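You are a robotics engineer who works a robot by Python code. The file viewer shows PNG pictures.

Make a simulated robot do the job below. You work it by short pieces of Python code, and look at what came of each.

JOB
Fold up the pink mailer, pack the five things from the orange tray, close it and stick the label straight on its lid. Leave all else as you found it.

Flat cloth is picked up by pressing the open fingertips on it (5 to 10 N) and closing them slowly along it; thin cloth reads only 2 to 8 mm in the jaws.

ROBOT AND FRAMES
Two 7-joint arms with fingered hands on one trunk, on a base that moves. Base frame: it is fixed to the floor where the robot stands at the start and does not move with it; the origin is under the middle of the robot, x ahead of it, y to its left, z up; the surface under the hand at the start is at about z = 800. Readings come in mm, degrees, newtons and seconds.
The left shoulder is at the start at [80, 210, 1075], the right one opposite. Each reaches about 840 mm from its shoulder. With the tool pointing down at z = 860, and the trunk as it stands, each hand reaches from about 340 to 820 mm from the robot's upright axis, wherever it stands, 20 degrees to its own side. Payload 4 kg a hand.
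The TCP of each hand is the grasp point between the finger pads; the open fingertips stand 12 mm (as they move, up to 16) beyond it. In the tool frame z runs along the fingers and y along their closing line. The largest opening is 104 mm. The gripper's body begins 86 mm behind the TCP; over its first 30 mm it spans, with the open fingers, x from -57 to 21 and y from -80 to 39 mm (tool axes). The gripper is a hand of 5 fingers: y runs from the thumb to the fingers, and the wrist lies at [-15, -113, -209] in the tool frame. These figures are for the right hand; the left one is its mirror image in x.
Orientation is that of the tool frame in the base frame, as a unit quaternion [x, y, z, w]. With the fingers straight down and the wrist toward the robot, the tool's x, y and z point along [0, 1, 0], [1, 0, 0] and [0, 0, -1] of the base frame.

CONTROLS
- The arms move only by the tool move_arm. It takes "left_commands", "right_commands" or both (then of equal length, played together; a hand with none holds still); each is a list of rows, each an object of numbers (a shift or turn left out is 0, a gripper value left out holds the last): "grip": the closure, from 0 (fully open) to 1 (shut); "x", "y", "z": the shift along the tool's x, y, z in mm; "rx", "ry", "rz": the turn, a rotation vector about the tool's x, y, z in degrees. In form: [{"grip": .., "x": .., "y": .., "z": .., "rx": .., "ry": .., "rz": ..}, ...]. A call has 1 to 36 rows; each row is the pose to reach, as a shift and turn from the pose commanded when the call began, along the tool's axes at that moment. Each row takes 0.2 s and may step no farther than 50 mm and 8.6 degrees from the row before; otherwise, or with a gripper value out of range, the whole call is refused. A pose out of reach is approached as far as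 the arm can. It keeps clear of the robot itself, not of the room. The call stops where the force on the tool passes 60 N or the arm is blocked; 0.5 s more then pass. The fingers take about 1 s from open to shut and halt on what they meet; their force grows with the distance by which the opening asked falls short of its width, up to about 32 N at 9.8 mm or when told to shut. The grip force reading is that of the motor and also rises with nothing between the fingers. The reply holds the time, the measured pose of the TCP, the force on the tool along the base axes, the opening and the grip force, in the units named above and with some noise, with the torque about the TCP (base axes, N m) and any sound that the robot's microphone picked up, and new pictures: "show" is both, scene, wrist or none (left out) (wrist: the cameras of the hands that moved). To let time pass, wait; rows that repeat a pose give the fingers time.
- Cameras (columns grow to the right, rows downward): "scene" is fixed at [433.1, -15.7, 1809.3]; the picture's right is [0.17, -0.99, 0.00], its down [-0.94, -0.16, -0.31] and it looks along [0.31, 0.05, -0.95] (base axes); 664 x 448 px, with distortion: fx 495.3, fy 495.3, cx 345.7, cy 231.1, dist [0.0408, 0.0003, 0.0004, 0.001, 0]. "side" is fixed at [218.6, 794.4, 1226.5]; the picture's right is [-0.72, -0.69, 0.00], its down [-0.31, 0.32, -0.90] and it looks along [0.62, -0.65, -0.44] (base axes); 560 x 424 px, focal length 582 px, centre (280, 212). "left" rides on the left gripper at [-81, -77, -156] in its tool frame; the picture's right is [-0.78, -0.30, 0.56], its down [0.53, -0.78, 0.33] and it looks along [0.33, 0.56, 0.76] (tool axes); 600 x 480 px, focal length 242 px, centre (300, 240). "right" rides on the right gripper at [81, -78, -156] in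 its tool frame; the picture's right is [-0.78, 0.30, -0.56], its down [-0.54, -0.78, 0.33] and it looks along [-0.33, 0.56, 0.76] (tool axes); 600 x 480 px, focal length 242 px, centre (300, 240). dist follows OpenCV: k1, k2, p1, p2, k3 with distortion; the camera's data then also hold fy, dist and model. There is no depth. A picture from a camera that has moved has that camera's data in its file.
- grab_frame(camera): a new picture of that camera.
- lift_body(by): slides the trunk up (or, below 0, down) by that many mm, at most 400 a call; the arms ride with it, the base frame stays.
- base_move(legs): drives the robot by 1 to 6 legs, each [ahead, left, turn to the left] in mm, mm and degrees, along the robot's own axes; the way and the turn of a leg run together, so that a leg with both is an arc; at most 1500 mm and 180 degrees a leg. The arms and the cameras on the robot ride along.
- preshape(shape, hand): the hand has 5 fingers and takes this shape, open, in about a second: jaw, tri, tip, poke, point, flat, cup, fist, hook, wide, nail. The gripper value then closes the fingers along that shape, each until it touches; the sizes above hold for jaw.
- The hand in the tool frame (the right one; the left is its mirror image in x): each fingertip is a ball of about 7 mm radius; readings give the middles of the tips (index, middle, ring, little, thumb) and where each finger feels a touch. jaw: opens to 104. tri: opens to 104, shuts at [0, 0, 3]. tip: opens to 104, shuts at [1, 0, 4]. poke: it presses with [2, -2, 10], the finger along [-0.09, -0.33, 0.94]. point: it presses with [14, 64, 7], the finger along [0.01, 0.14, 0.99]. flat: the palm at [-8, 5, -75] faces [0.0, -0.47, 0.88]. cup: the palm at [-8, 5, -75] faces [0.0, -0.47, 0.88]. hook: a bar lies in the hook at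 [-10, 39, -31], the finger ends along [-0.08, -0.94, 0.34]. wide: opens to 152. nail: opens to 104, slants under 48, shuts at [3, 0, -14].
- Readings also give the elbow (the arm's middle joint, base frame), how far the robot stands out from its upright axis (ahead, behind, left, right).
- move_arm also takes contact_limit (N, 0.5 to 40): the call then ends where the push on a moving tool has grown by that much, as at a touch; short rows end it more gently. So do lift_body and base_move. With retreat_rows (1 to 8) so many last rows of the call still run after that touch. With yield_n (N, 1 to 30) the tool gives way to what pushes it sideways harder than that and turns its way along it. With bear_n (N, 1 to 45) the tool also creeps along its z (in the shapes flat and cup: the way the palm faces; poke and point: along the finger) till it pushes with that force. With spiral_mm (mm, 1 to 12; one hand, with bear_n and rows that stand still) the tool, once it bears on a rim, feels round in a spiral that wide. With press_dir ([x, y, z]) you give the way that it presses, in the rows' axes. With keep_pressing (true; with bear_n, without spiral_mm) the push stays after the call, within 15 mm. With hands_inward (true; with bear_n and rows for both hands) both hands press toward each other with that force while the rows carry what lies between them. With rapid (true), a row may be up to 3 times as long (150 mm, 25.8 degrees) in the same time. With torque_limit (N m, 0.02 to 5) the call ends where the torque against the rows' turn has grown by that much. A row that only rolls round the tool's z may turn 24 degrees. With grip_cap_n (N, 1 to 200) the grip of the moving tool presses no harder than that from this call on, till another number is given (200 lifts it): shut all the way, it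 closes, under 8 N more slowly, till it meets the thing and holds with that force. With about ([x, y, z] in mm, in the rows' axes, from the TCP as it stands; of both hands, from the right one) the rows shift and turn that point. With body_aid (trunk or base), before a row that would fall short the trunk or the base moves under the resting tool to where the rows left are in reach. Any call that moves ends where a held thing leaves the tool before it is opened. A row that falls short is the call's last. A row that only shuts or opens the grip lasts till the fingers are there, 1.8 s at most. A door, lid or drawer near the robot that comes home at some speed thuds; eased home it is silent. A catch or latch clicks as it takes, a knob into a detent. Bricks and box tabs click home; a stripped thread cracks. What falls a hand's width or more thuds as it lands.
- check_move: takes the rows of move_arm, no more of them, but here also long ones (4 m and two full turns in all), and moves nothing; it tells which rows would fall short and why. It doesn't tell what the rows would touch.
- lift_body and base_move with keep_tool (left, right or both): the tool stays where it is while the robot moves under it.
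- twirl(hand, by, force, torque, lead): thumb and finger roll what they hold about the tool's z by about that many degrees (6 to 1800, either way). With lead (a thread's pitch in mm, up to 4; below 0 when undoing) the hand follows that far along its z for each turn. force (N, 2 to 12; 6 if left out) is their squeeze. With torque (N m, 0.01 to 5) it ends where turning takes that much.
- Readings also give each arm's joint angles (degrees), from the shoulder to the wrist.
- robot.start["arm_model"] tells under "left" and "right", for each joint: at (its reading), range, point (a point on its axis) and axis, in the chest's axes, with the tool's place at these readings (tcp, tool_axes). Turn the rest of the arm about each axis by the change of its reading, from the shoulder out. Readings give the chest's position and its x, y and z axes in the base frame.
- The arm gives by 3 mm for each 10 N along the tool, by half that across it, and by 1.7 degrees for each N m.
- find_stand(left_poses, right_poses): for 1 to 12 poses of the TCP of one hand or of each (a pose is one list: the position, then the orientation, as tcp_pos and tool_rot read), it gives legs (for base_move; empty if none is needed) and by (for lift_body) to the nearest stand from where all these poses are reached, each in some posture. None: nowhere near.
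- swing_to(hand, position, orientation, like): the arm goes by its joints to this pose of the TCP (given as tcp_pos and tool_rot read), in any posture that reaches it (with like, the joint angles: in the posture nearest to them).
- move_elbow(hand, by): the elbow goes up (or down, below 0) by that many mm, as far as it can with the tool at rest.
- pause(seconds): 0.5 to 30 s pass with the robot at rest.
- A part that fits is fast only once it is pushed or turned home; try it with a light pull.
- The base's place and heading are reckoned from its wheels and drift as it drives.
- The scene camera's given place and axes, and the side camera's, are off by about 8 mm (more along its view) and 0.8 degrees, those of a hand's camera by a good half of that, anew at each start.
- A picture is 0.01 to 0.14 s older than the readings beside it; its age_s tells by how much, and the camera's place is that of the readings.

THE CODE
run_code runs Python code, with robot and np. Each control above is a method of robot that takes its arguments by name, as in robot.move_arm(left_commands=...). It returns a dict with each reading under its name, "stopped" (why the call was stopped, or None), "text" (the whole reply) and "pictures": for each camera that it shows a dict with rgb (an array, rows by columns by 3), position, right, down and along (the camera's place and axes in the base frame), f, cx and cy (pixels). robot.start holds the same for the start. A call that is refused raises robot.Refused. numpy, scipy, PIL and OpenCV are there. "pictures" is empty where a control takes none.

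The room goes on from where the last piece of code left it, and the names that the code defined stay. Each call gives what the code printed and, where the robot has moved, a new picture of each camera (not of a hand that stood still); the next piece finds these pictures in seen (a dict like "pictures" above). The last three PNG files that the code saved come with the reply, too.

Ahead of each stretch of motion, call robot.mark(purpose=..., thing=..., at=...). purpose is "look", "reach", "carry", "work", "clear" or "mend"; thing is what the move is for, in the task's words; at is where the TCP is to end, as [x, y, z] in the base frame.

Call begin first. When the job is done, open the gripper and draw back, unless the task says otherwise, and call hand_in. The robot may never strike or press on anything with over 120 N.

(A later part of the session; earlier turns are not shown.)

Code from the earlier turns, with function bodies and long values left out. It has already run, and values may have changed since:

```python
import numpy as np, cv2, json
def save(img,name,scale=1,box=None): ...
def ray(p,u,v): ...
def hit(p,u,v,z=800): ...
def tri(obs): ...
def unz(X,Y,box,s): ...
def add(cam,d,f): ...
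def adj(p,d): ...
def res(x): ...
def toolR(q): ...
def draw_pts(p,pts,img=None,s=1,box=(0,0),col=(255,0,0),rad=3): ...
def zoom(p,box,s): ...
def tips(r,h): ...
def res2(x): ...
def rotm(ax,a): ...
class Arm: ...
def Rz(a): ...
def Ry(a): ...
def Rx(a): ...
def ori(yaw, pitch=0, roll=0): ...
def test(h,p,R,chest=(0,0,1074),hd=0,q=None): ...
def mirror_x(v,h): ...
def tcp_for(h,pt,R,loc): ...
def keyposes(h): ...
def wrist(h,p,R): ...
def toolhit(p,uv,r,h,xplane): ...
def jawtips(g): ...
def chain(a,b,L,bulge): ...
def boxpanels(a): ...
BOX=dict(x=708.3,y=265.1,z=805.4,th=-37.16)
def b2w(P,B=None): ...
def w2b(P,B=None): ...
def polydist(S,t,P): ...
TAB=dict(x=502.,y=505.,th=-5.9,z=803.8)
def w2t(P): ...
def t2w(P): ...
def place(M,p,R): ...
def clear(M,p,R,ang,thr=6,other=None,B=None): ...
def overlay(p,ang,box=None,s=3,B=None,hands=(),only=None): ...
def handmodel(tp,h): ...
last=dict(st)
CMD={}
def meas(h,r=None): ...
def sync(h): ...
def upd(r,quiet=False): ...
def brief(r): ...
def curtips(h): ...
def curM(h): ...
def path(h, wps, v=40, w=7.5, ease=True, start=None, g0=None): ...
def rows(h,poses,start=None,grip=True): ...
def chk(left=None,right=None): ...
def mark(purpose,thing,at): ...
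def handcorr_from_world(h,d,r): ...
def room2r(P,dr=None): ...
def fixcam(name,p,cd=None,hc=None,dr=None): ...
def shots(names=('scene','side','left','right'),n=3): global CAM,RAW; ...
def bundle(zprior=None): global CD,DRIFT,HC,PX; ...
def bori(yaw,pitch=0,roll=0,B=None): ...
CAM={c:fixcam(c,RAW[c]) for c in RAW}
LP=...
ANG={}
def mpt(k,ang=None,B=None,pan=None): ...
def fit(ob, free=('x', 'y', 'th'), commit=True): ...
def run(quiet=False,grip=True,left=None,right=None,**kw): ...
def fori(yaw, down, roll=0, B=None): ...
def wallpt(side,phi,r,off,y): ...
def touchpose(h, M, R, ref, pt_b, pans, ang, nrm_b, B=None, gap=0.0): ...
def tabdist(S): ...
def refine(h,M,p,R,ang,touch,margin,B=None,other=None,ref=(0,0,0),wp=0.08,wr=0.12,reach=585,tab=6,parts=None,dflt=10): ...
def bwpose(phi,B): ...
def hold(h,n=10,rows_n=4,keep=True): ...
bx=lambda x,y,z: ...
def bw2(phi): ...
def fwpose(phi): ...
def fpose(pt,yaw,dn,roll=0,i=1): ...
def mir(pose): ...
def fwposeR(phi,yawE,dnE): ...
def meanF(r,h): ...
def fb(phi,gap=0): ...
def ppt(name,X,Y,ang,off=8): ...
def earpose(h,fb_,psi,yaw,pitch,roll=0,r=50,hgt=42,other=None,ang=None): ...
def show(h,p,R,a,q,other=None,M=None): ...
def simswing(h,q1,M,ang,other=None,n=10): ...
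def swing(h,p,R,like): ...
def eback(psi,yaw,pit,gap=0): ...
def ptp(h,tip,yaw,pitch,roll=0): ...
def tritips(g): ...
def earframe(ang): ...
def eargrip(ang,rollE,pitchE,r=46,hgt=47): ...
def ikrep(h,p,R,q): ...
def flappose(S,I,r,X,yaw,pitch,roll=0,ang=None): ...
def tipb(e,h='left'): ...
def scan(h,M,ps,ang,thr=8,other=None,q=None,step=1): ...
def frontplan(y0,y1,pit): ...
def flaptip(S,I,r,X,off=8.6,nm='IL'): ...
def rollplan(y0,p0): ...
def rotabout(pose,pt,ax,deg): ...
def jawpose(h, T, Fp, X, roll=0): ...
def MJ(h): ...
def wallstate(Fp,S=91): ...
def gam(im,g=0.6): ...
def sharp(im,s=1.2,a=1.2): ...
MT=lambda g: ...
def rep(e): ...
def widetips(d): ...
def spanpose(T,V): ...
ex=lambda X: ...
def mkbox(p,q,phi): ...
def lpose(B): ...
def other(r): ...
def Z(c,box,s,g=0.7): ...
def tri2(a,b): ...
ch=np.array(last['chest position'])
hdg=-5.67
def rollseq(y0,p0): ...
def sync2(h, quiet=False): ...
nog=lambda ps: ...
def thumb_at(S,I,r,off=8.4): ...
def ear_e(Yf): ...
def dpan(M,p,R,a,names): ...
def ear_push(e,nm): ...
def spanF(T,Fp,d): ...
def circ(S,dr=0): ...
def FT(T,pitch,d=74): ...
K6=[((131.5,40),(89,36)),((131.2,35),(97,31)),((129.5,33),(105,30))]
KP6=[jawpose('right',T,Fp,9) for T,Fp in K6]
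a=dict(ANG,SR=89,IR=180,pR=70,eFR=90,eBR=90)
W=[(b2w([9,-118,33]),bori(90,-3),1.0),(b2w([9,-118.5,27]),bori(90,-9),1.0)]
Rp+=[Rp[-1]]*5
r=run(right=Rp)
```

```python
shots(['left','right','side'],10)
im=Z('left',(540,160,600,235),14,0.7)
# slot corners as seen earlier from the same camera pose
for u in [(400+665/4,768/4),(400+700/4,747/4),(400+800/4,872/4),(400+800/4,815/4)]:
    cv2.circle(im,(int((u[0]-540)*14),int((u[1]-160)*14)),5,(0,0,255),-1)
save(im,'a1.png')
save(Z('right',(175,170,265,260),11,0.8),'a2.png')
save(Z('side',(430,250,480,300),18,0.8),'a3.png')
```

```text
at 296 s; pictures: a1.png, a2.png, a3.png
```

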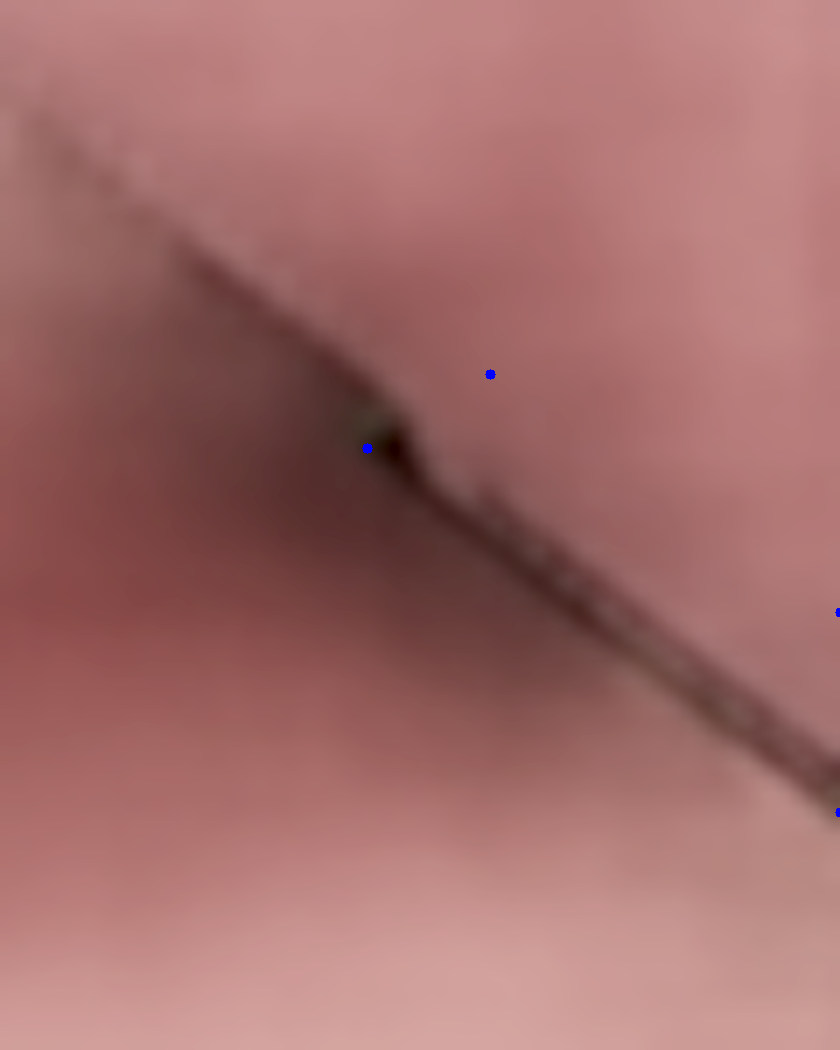

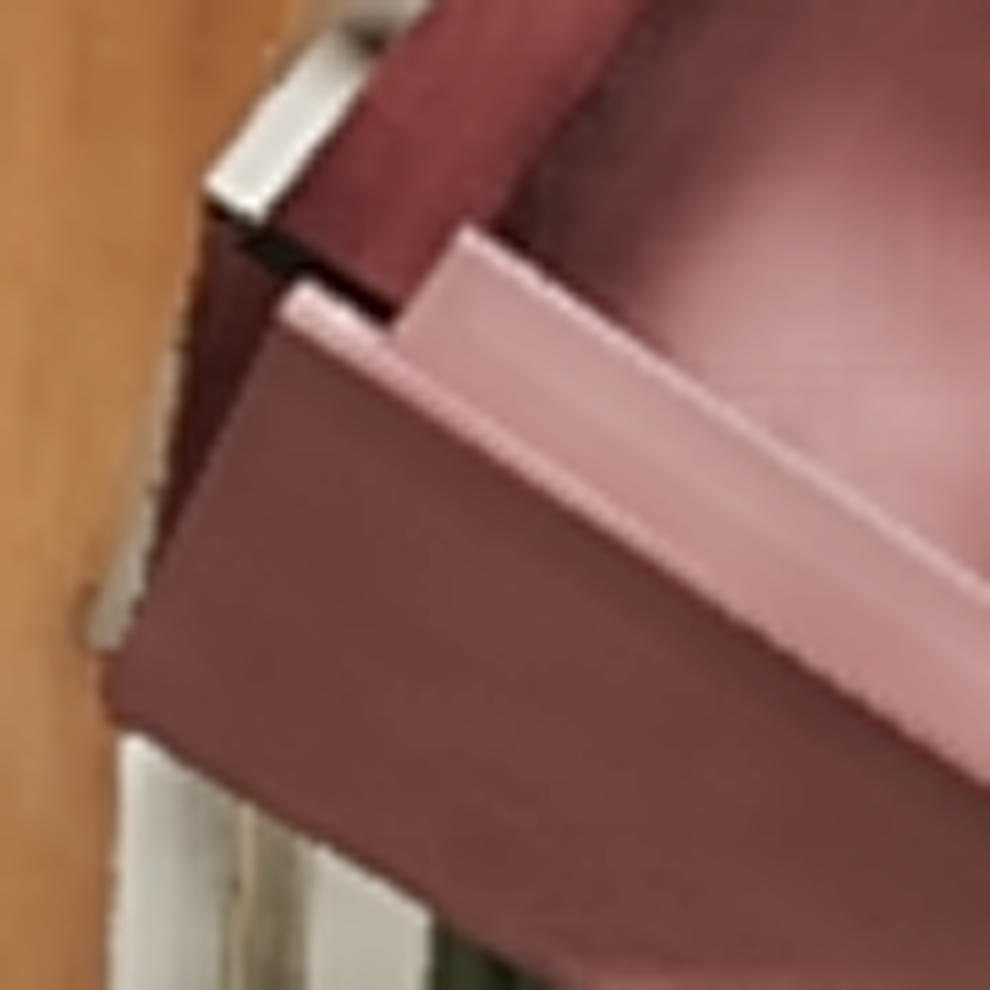

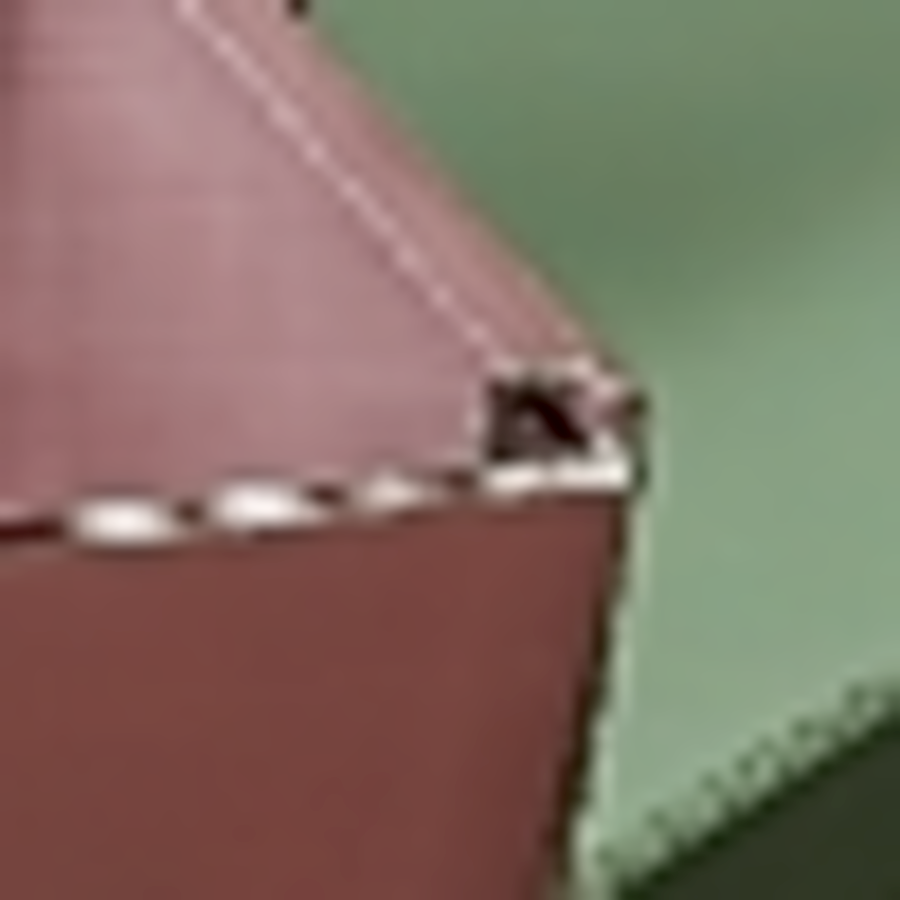

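```python
for nm,a_,b_ in [('spine inner',(470,228),(490,365)),('spine outer',(392,335),(600,365)),('side top',(283,315),(640,395)),('fR',(208,187),(625,475))]:
    o=tri2(('right',*a_,(175,170,265,260),11),('side',*b_,(430,250,480,300),18)); print(nm,w2b(o[0]),np.round(o[1],1).tolist(), w2b(hit(CAM['right'],*unz(*a_,(175,170,265,260),11),BOX['z']+74)))
```

```text
spine inner [ -74.4 -113.6   74. ] [[-0.5, 0.1], [-0.2, -0.1]] [ -74.2 -113.3   74. ]
spine outer [ -74.7 -120.5   73.7] [[-1.4, 0.3], [-0.6, -0.3]] [ -74.2 -120.    74. ]
side top [ -78.4 -121.9   73.3] [[-0.2, 0.1], [-0.1, -0.0]] [ -78.3 -122.2   74. ]
fR [ -84.3 -118.1   71.6] [[-0.4, 0.1], [-0.2, -0.1]] [ -83.9 -119.    74. ]
at 296 s; pictures: none, as the robot has not moved
```

```python
TXT=[]
_upd0=upd
def upd(r,quiet=False):
    TXT.append(r['text']); return _upd0(r,quiet)
ANG.update(SR=90.5,IR=179,pR=85,eFR=90,eBR=90)
SRh=place(curM('right'),*meas('right'))
shutT=np.array([[5,0.5,4.],[-11,2,4],[-27,4,0],[-42,8,-12],[-1,-1.5,3]])
Ms=handmodel(shutT,'left')
qL=np.array(last['left_joint angles'])
for yaw in (-20,-10,0,10):
  for pitch in (15,25,35):
    R=bori(yaw,pitch); p=tcp_for('left',b2w([-44,-116,81]),R,shutT[0])
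    q,er,ea,P=test('left',p,R,ch,hdg,qL)
    print(yaw,pitch,np.round(w2b(p)),np.round(q).astype(int),er,clear(Ms,p,R,ANG,5,SRh))
```

```text
-20 15 [ -44. -111.   85.] [ -3  31 -47 110  17 -77  12] 0.0 eFR-ff3:1 SR-ff3:2 PR-ff3:-1 IR-ff3:-0 HAND-rf2:-16
-20 25 [ -44. -111.   84.] [  0  19 -47 114  12 -64   6] 0.0 eFR-ff3:1 SR-ff3:2 PR-ff3:-1 IR-ff3:-0 HAND-rf2:-9
-20 35 [ -45. -110.   84.] [  5   8 -48 115  12 -48  -4] 0.0 eFR-ff3:1 SR-ff3:2 PR-ff3:-1 IR-ff3:-0 HAND-rf2:-4
-10 15 [ -45. -111.   85.] [ -9  30 -47 110   5 -82  24] 0.0 eFR-ff3:1 SR-ff3:2 PR-ff3:-1 IR-ff3:-0 HAND-rf2:-11
-10 25 [ -45. -111.   84.] [ -6  19 -48 114  -4 -68  20] 0.0 eFR-ff3:1 SR-ff3:2 PR-ff3:-1 IR-ff3:-0 HAND-rf2:-5
-10 35 [ -46. -111.   84.] [ -1   7 -50 116 -11 -50  16] 0.0 eFR-ff3:1 SR-ff3:2 PR-ff3:-1 IR-ff3:-0 HAND-rf2:0
0 15 [ -46. -111.   85.] [-15  30 -45 110  -6 -87  34] 0.0 eFR-ff3:1 SR-ff3:2 PR-ff3:-1 IR-ff3:-0 HAND-rf2:-6
0 25 [ -46. -111.   84.] [-13  20 -48 113 -18 -74  33] 0.0 eFR-ff3:1 SR-ff3:2 PR-ff3:-1 IR-ff3:-0 HAND-rf2:0
0 35 [ -47. -111.   84.] [ -9   9 -51 114 -31 -58  35] 0.0 eFR-ff3:1 SR-ff3:2 PR-ff3:-1 IR-th3:-1 HAND-rf2:6
10 15 [ -46. -111.   85.] [-24  31 -41 107 -16 -93  42] 0.0 eFR-ff3:1 SR-ff3:2 PR-ff3:-1 IR-ff3:-0 HAND-mf1:-1
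10 25 [ -47. -111.   84.] [-23  22 -45 110 -29 -83  44] 0.0 eFR-ff3:1 SR-ff3:2 PR-ff3:-1 IR-ff3:-0 HAND-rf2:6
10 35 [ -48. -112.   84.] [-19  14 -50 111 -43 -71  49] 0.0 eFR-ff3:1 SR-ff3:2 PR-ff3:-1 IR-th3:-1 HAND-rf2:11
at 296 s; pictures: none, as the robot has not moved
```

```python
sync2('left'); sync2('right')
BOX0=dict(BOX); pRm,RRm=meas('right')
relpR=w2b(pRm); relRR=Rz(BOX['th']).T@RRm; print(relpR)
B2=mkbox(104,200,-17)
def rpose(B,dz=0): return b2w(relpR+[0,0,dz],B),Rz(B['th'])@relRR
def boxlerp(A,B,s): return {k:A[k]+(B[k]-A[k])*s for k in A}
# left path in the box frame
pl0=w2b(CMD['left'][0]); 
Rend=bori(8,30); pend=w2b(tcp_for('left',b2w([-55,-116,92]),Rend,shutT[0]))
Lw=[(b2w([0,44,45]),bori(2,0),0.5),(b2w([-8,15,100]),bori(4,8),0.85),(b2w([-45,-45,112]),bori(7,22),1.0),(b2w([-60,-90,106]),Rend,1.0),(b2w(pend),Rend,1.0)]
Lb=path('left',Lw,v=26,w=6,g0=0.3); n=len(Lb); print(n)
Lp=[];Rp=[]
for i,(p,R,g) in enumerate(Lb):
    s=np.clip((i-2)/(n-4),0,1); s=(1-np.cos(np.pi*s))/2; B=boxlerp(BOX0,B2,s)
    Lp.append((b2w(w2b(p),B),Rz(B['th']-BOX0['th'])@R,g))
    e=rpose(B,0.5 if i>0 else -3); Rp.append((e[0],e[1],None))
    M=handmodel(jawtips(g),'left') if g<1 else Ms
    c=clear(M,p,R,ANG,8,SRh)
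    if c: print(i,np.round(w2b(p)),c)
chk(left=Lp,right=Rp)
```

```text
left commanded - measured [ -1.6   1.3 -12.4]
right commanded - measured [ 0.9 -2.9 -7.5]
[   6.5 -116.6   34.4]
11
0 [-2. 44. 12.] base-mf3:1 TABLE-mf3:2
7 [-48. -53. 111.] HAND-ff2:21
8 [-56. -77. 108.] HAND-ff2:20
9 [ -59. -100.  101.] HAND-mf2:20
10 [ -58. -111.   95.] HAND-palm:19
check: every row is in reach
left fingertips at the last pose, as now bent (base frame): [[531.0, 201.0, 915.0], [536.0, 217.0, 917.0], [539.0, 233.0, 920.0], [538.0, 248.0, 932.0], [461.0, 226.0, 876.0]]
right fingertips at the last pose, as now bent (base frame): [[552.0, 197.0, 833.0], [564.0, 193.0, 834.0], [579.0, 187.0, 838.0], [594.0, 181.0, 848.0], [548.0, 179.0, 838.0]]
at 296 s; pictures: scene, side
```

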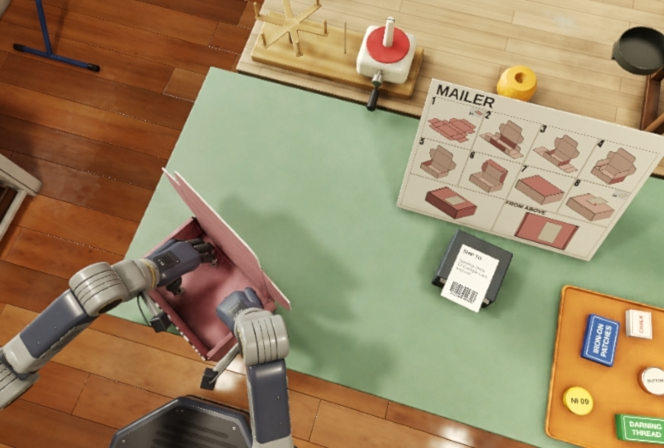

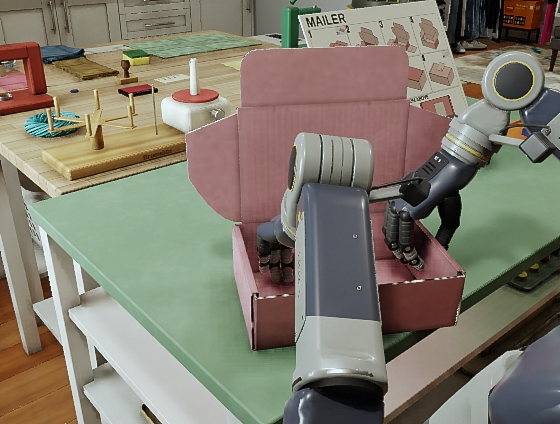

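```python
mark('reach','top of the right double wall of the mailer',Lp[-1][0])
Lp+=[Lp[-1]]; Rp+=[Rp[-1]]
r=run(left=Lp,right=Rp)
if not r['bad']: BOX.update(B2)
other(r)
print('L',np.round([w2b(t) for t in tips(last,'left')],1)); print('R',np.round([w2b(t) for t in tips(last,'right')],1))
shots(['left','right','side','scene'],4)
save(overlay(CAM['right'],ANG,(160,130,360,330),5),'a2.png')
save(overlay(CAM['left'],ANG,(200,140,440,340),5),'a1.png')
```

```text
t 299.5 stopped: None
  left box [ -26.6 -122.3   96.6] w [493.4, 214.9, 899.1] F [-0.1, -0.3, 0.7] gap 0.0 gf 31.9 elb [339.3, 531.9, 871.8]
  right box [  35.  -110.3   36.8] w [550.6, 189.1, 839.3] F [-0.5, -0.5, 6.5] gap 7.7 gf 30.1 elb [288.1, 47.5, 897.5]
  > right_touch: [[4.2, 7.3, 3.6], [-8.3, 4.9, 3.2], -, -, [1.0, -4.5, 1.0]]
  > left joints allow a turn about the tool's z of: [260.0, -150.0]
  > right joints allow a turn about the tool's z of: [50.0, -140.0]
[]
L [[ -49.6 -120.8   95. ]
 [ -54.7 -104.6   95. ]
 [ -57.2  -87.    99.8]
 [ -63.1  -71.8  110.5]
 [ -56.  -113.2   96.2]]
R [[   2.1 -106.6   32.4]
 [  16.7 -106.1   33.9]
 [  32.9 -107.3   37.1]
 [  48.2 -105.8   47.5]
 [   5.5 -123.2   37.4]]
at 301 s; pictures: scene, right, left, side, a2.png, a1.png
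```

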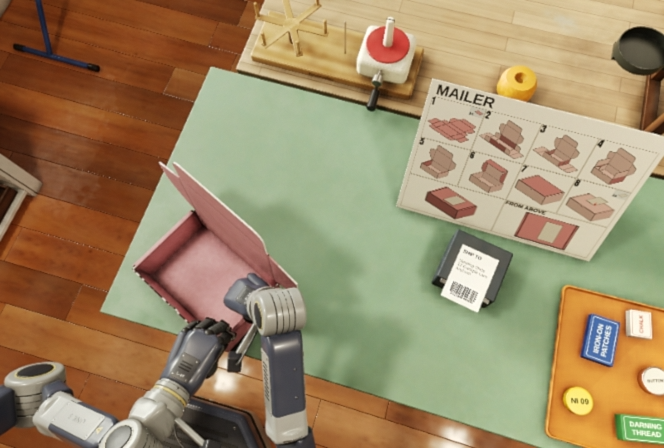

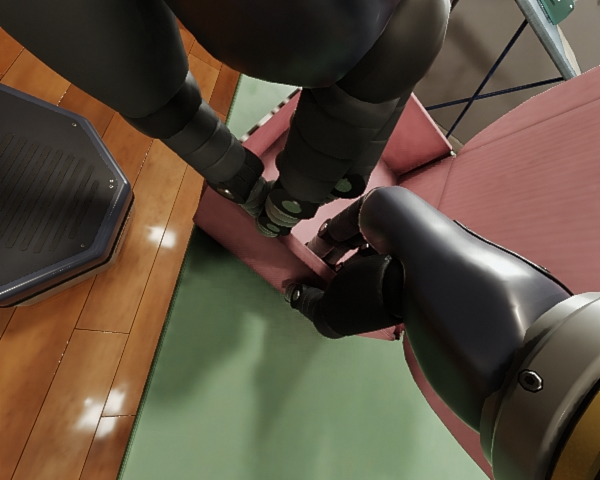

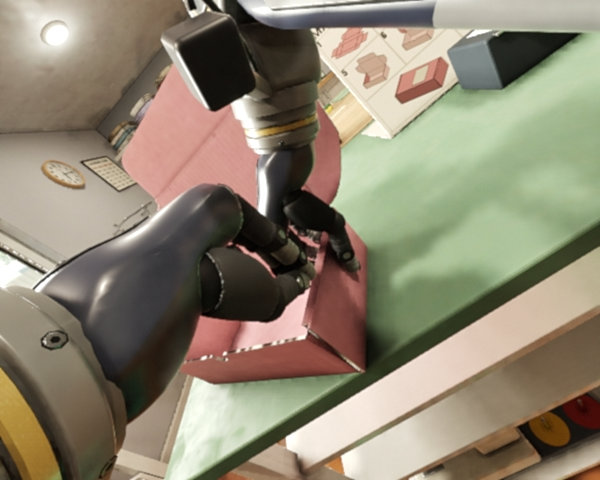

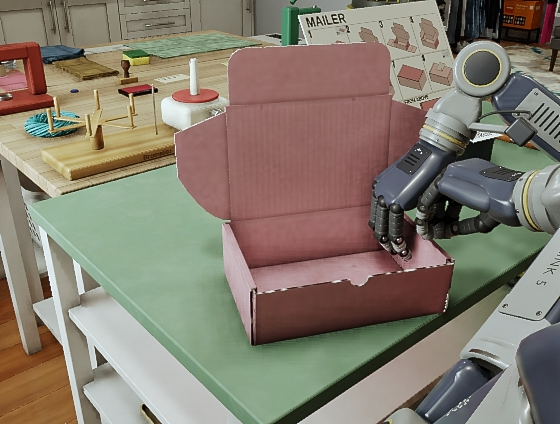

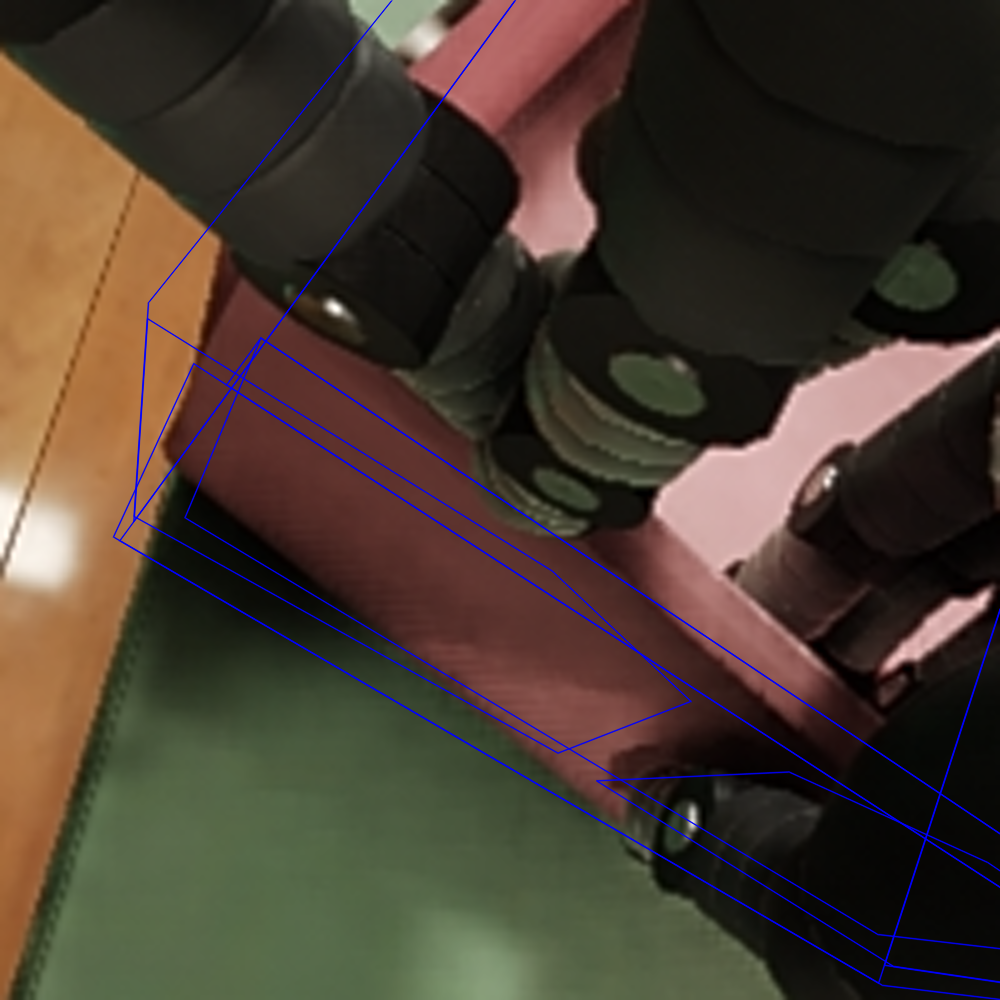

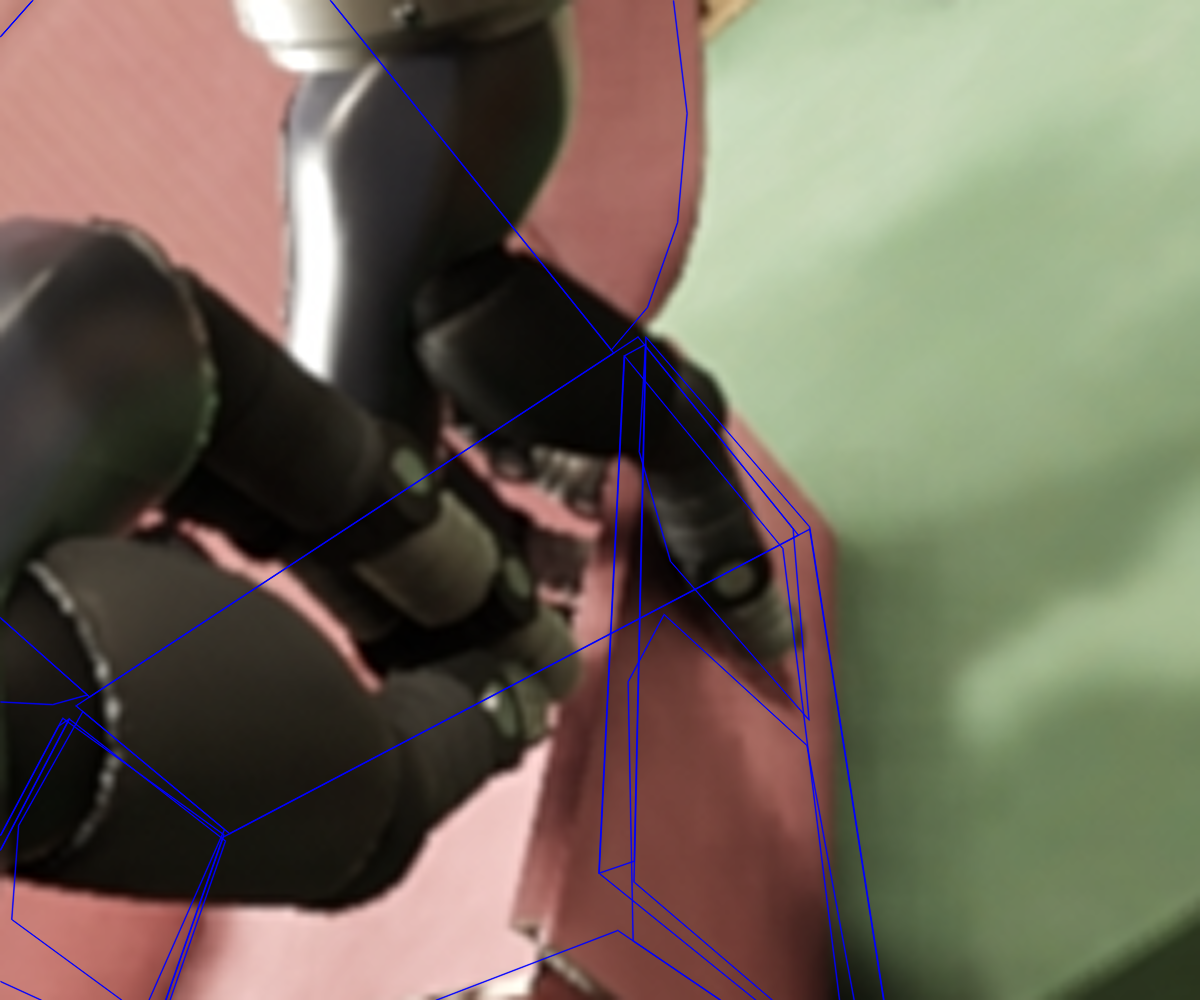

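```python
save(overlay(CAM['side'],ANG,(170,30,480,360),3),'a3.png')
save(overlay(CAM['scene'],ANG,(120,150,340,370),4),'a1.png')
save(Z('left',(270,250,390,390),7,0.8),'a2.png')
```

```text
at 301 s; pictures: a3.png, a1.png, a2.png
```

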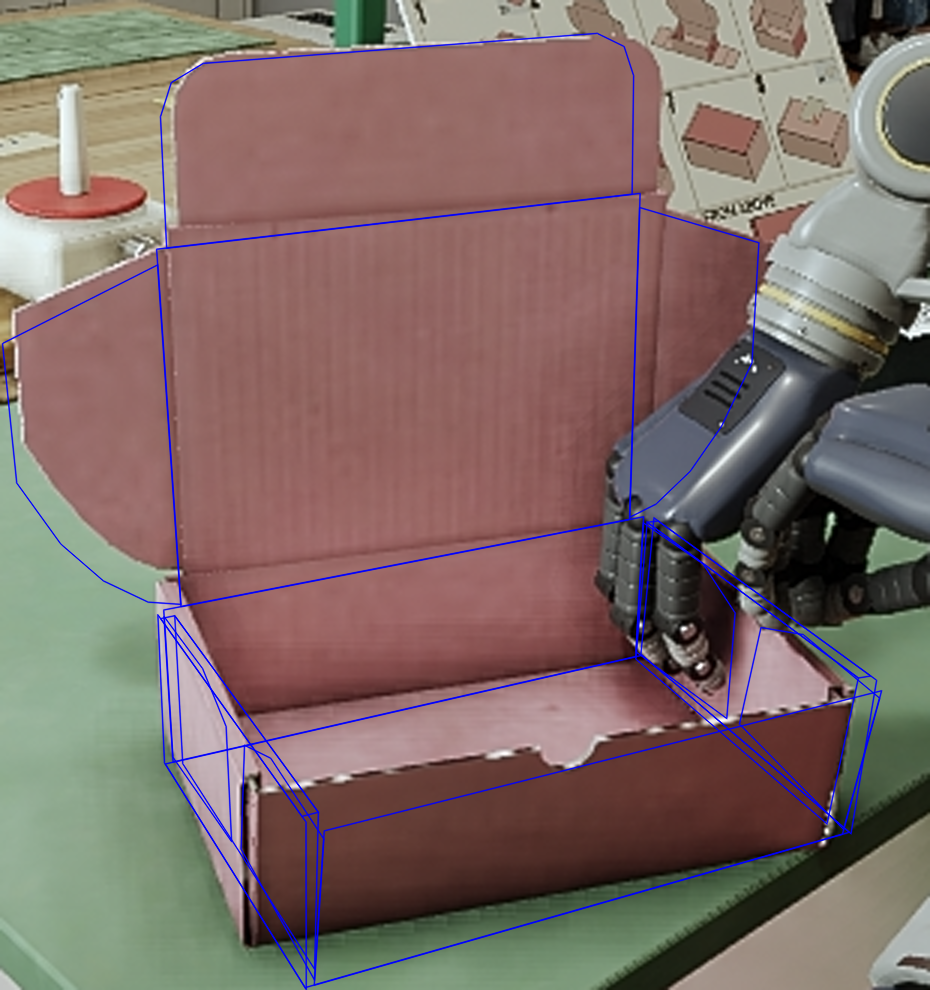

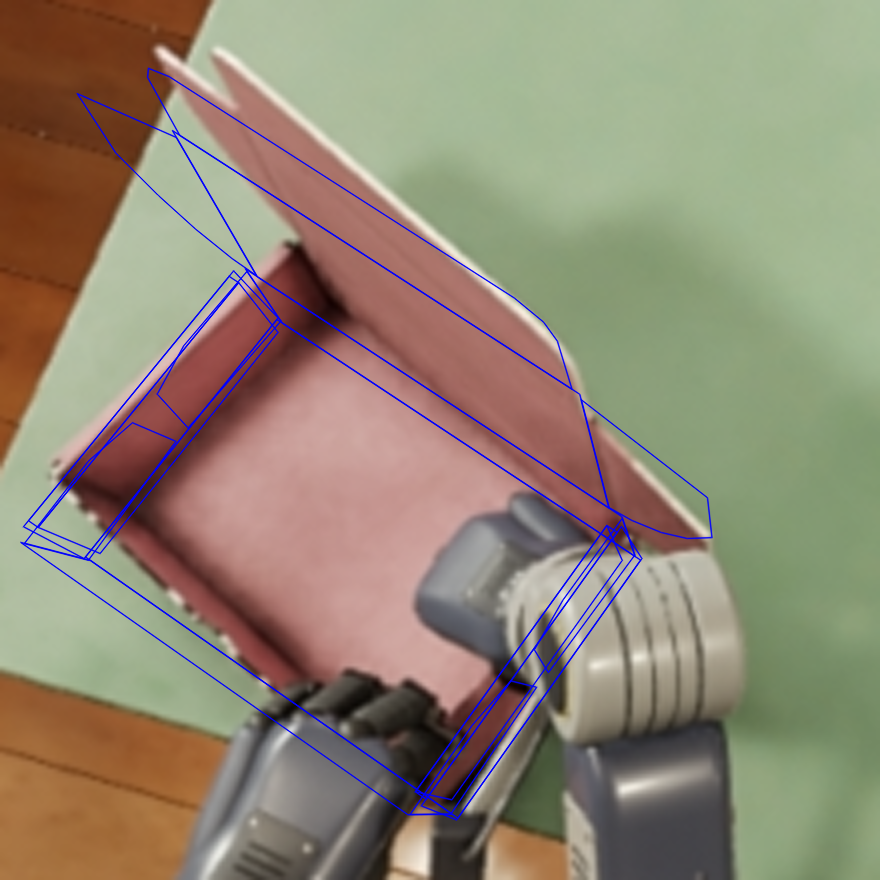

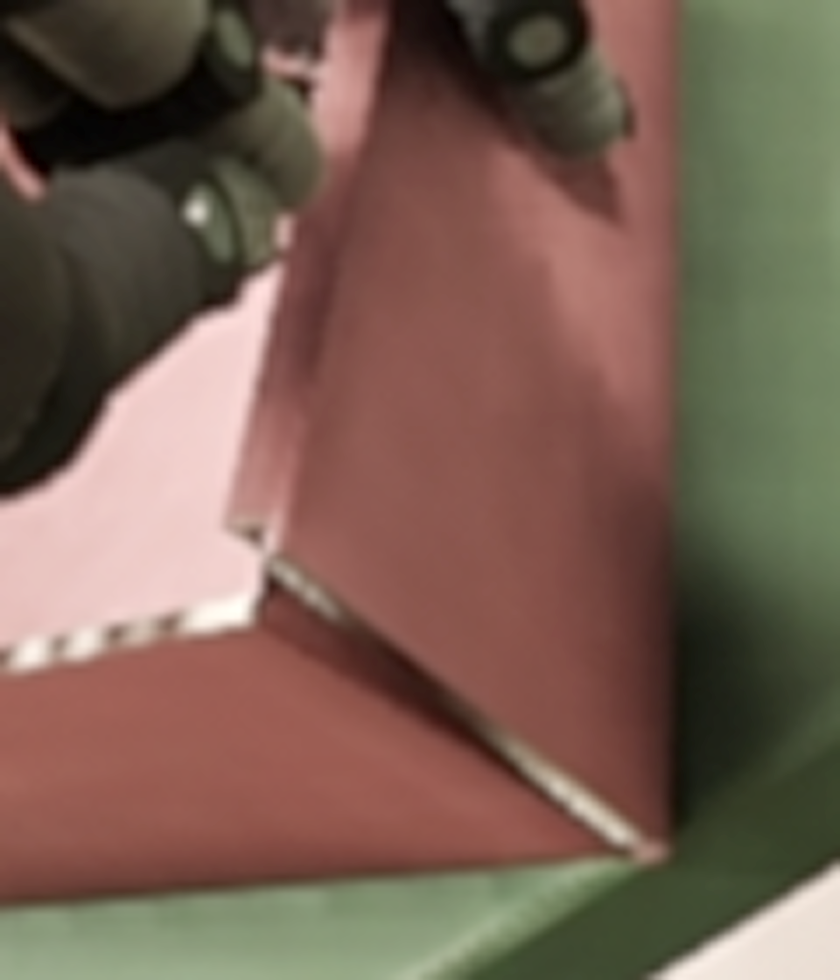

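```python
LP['aRF']=('SR',-77.5,-119.5); LP['aRB']=('SR',77.5,-119.5); LP['pRF']=('PR',-74,-197); LP['pLF']=('PL',-74,197)
ob=[('side',(170,30,480,360),3,dict(fL=(259,792),fR=(852,699),aLF=(246,945),aRF=(826,845),oLB=(158,580),wL=(14,311))),
    ('scene',(120,150,340,370),4,dict(wL=(157,48),oLF=(52,463))),
    ('left',(270,250,390,390),7,dict(fR=(255,615),oRF=(278,555),aRF=(655,852),pRF=(228,528)))]
fit(ob,free=('x','y','th','F','SR','lid'),commit=True)
print(w2t(b2w([0,0,0])),BOX['th']-TAB['th'])
o=tri2(('left',228,528,(270,250,390,390),7),('side',829,688,(170,30,480,360),3)); print(w2b(o[0]),np.round(o[1],1).tolist())
print(w2b(hit(CAM['left'],*unz(228,528,(270,250,390,390),7),BOX['z']+74)),w2b(hit(CAM['left'],*unz(285,240,(270,250,390,390),7),BOX['z']+74)),w2b(hit(CAM['left'],*unz(335,240,(270,250,390,390),7),BOX['z']+74)))
print('L',np.round([w2b(t) for t in tips(last,'left')],1)); print('R',np.round([w2b(t) for t in tips(last,'right')],1))
print(last['left_fingertips'])
```

```text
{'x': 601.5, 'y': 295.1, 'th': -31.2, 'F': 84.3, 'SR': 91.7, 'lid': -2.5} res {'le:aRF': (1.5, -0.2)}
[116.  201.8   1.7] -25.342502046091354
[ -75.1 -112.4   74.2] [[-0.3, -0.5], [0.1, 0.4]]
[ -75.4 -112.5   74. ] [ -35.7 -111.1   74. ] [ -38.7 -119.8   74. ]
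L [[ -43.1 -130.2   95. ]
 [ -50.5 -114.9   95. ]
 [ -55.5  -97.9   99.8]
 [ -63.6  -83.7  110.5]
 [ -50.6 -123.6   96.2]]
R [[   6.  -108.7   32.4]
 [  20.3 -106.1   33.9]
 [  36.5 -104.9   37.1]
 [  51.4 -101.2   47.5]
 [  11.7 -124.6   37.4]]
[[-7.5, 4.4, 4.1], [9.2, 1.8, 3.0], [27.0, 4.0, -1.1], [43.0, 5.8, -12.1], [0.9, 0.3, 0.6]]
at 301 s; pictures: none, as the robot has not moved
```

```python
eY=b2w([0,1,0])-b2w([0,0,0]); eX=b2w([1,0,0])-b2w([0,0,0])
pL,RL=CMD['left']; pR,RR=CMD['right']
d=eY*15.0-eX*6
Mcur=curM('left'); pRn=b2w([10,-117.5,w2b(pR)[2]-1]); RRn=bori(90,-8)
print(clear(Mcur,pL+d+[0,0,-14],RL,ANG,5,place(curM('right'),pRn,RRn)), w2b(pR))
Lp=[(pL+d*s+[0,0,-z],RL,None) for s,z in ((0.5,2),(0.9,6),(1,11),(1,12))]
Rp=nog(path('right',[(pRn,RRn)],v=1.0,w=2.2,ease=False))[-4:]
print(len(Rp))
mark('work','top of the right double wall: press it down till the tabs click',Lp[-1][0])
r=run(left=Lp,right=Rp,grip_cap_n=12); other(r)
print('L',np.round([w2b(t) for t in tips(last,'left')],1))
p,R=CMD['left']; dd=R.T@np.array([0,0,-1.])
r=run(left=[(p,R,None)]*9,bear_n=38,press_dir=[round(float(x),4) for x in dd],grip_cap_n=32); other(r)
print('L',np.round([w2b(t) for t in tips(last,'left')],1)); print('R',np.round([w2b(t) for t in tips(last,'right')],1))
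```

```text
eFR-ff3:2 SR-ff3:2 PR-ff3:-3 IR-ff3:-2 HAND-mf1:25 [  11.8 -118.    34.9]
4
t 302.2 stopped: None
  left box [ -55.  -107.5   85.3] w [498.7, 231.7, 887.8] F [0.5, 0.3, -0.3] gap 0.0 gf 12.1 elb [327.6, 554.2, 858.5]
  right box [  11.1 -117.4   35.9] w [550.1, 189.0, 838.4] F [0.4, 0.7, 5.7] gap 9.2 gf 12.4 elb [281.7, 49.6, 889.9]
  > right_touch: [[5.7, 5.3, 3.3], [-9.9, 4.7, 4.2], [-27.1, 4.2, 0.4], -, [0.0, -5.1, 0.8]]
  > left joints allow a turn about the tool's z of: [260.0, -150.0]
  > right joints allow a turn about the tool's z of: [60.0, -150.0]
[]
L [[ -47.8 -113.5   83.6]
 [ -55.4  -95.9   83.7]
 [ -59.7  -80.8   88.6]
 [ -67.7  -66.6   99.3]
 [ -55.2 -106.9   84.4]]
t 304.6 stopped: None
  left box [ -57.6 -104.3   57.8] w [498.1, 235.8, 860.3] F [6.8, 1.8, 31.5] gap 0.0 gf 15.4 elb [310.6, 566.0, 850.4]
  right box [  10.8 -116.9   34.9] w [550.1, 189.5, 837.4] F [1.0, -2.0, 4.7] gap 11.3 gf 12.0 elb [283.1, 48.1, 889.3]
  > left_mean force: [1.55, 3.08, 19.56]
  > left_touch: [[-13.5, 11.1, -7.4], -, -, -, [0.2, -17.2, -24.3]]
  > right_mean force: [1.23, -2.07, 4.53]
  > right_touch: [[6.7, 3.7, 3.7], [-10.0, 5.3, 3.9], [-27.1, 5.2, 0.0], [-41.6, 3.5, -12.6], [-0.8, -5.8, 1.3]]
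  > left joints allow a turn about the tool's z of: [210.0, -100.0]
  > heard: click, click
['heard: click, click']
L [[ -46.  -108.    56.4]
 [ -55.7  -91.2   56.9]
 [ -62.6  -77.6   60.5]
 [ -71.4  -63.7   71.4]
 [ -53.4 -102.3   61.4]]
R [[   4.4 -109.1   30.5]
 [  20.7 -106.4   30.2]
 [  38.3 -107.3   34. ]
 [  53.  -106.2   46.2]
 [  11.9 -128.2   35. ]]
at 305 s; pictures: scene, right, left, side
```

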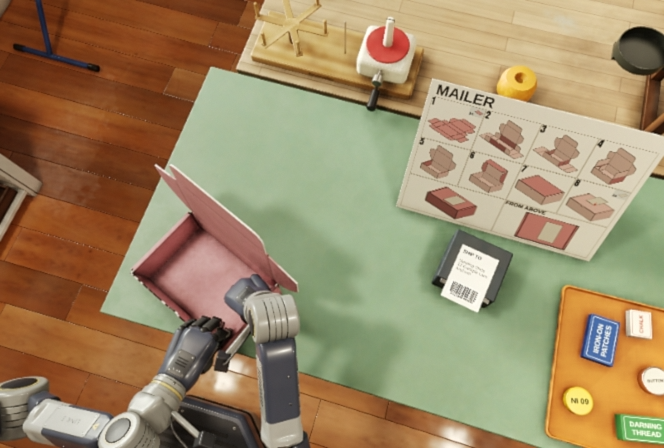

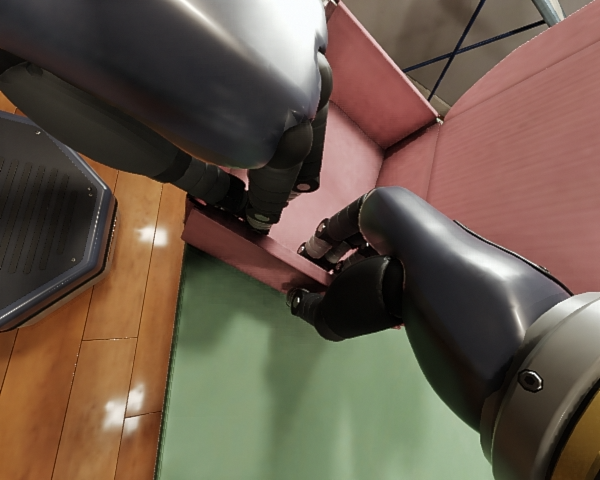

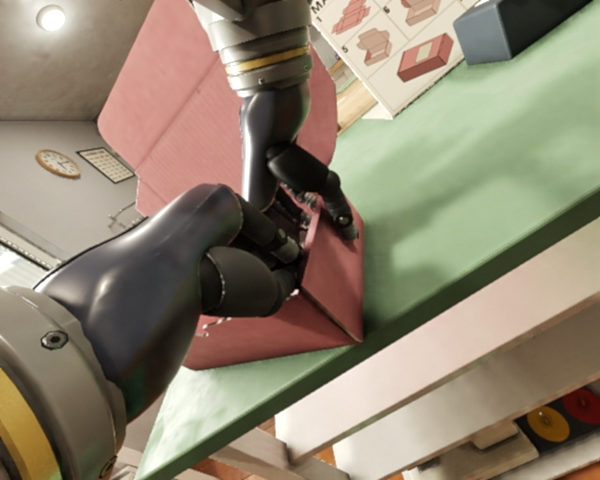

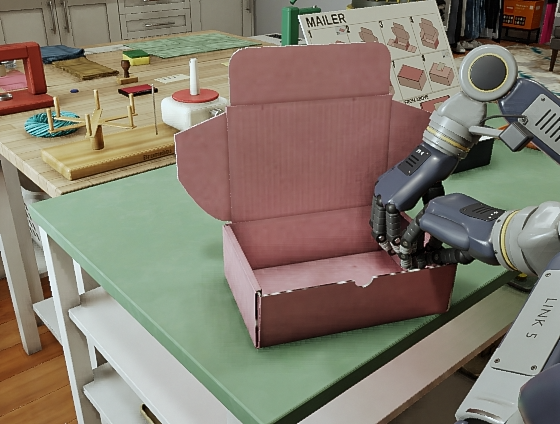

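```python
sync2('left'); pL,RL=CMD['left']
b=w2b(pL); print(b)
Lw=[(b2w([-57,-101,78]),RL,1.0),(b2w([-56,-92,104]),RL,1.0),(b2w([-50,-40,112]),bori(2,24),1.0)]
Lp=nog(path('left',Lw,v=22,w=5))
mark('clear','right double wall of the mailer',Lp[-1][0])
r=run(left=Lp); other(r)
shots(['left','right','side','scene'],8)
save(Z('side',(215,205,305,355),7,0.7),'a1.png')
save(Z('right',(175,170,265,260),11,0.8),'a2.png')
save(Z('left',(300,150,560,400),4,0.8),'a3.png')
```

```text
left commanded - measured [ -1.3  -2.8 -16.8]
[ -57.3 -107.4   41. ]
t 306.6 stopped: None
  left box [-49.5 -41.7 113.5] w [537.5, 285.1, 916.0] F [-0.6, -0.3, 1.0] gap 0.0 gf 31.9 elb [322.5, 598.8, 850.6]
  right box [  10.8 -117.1   35.1] w [550.0, 189.4, 837.6] F [-1.2, -0.4, 4.7] gap 10.0 gf 12.3 elb [283.1, 48.1, 889.3]
  > right_touch: [[6.3, 5.1, 3.6], [-10.5, 4.7, 3.8], [-27.4, 5.0, 0.4], -, [0.2, -4.9, 1.1]]
  > left joints allow a turn about the tool's z of: [240.0, -190.0]
[]
at 307 s; pictures: scene, left, side, a1.png, a2.png, a3.png
```

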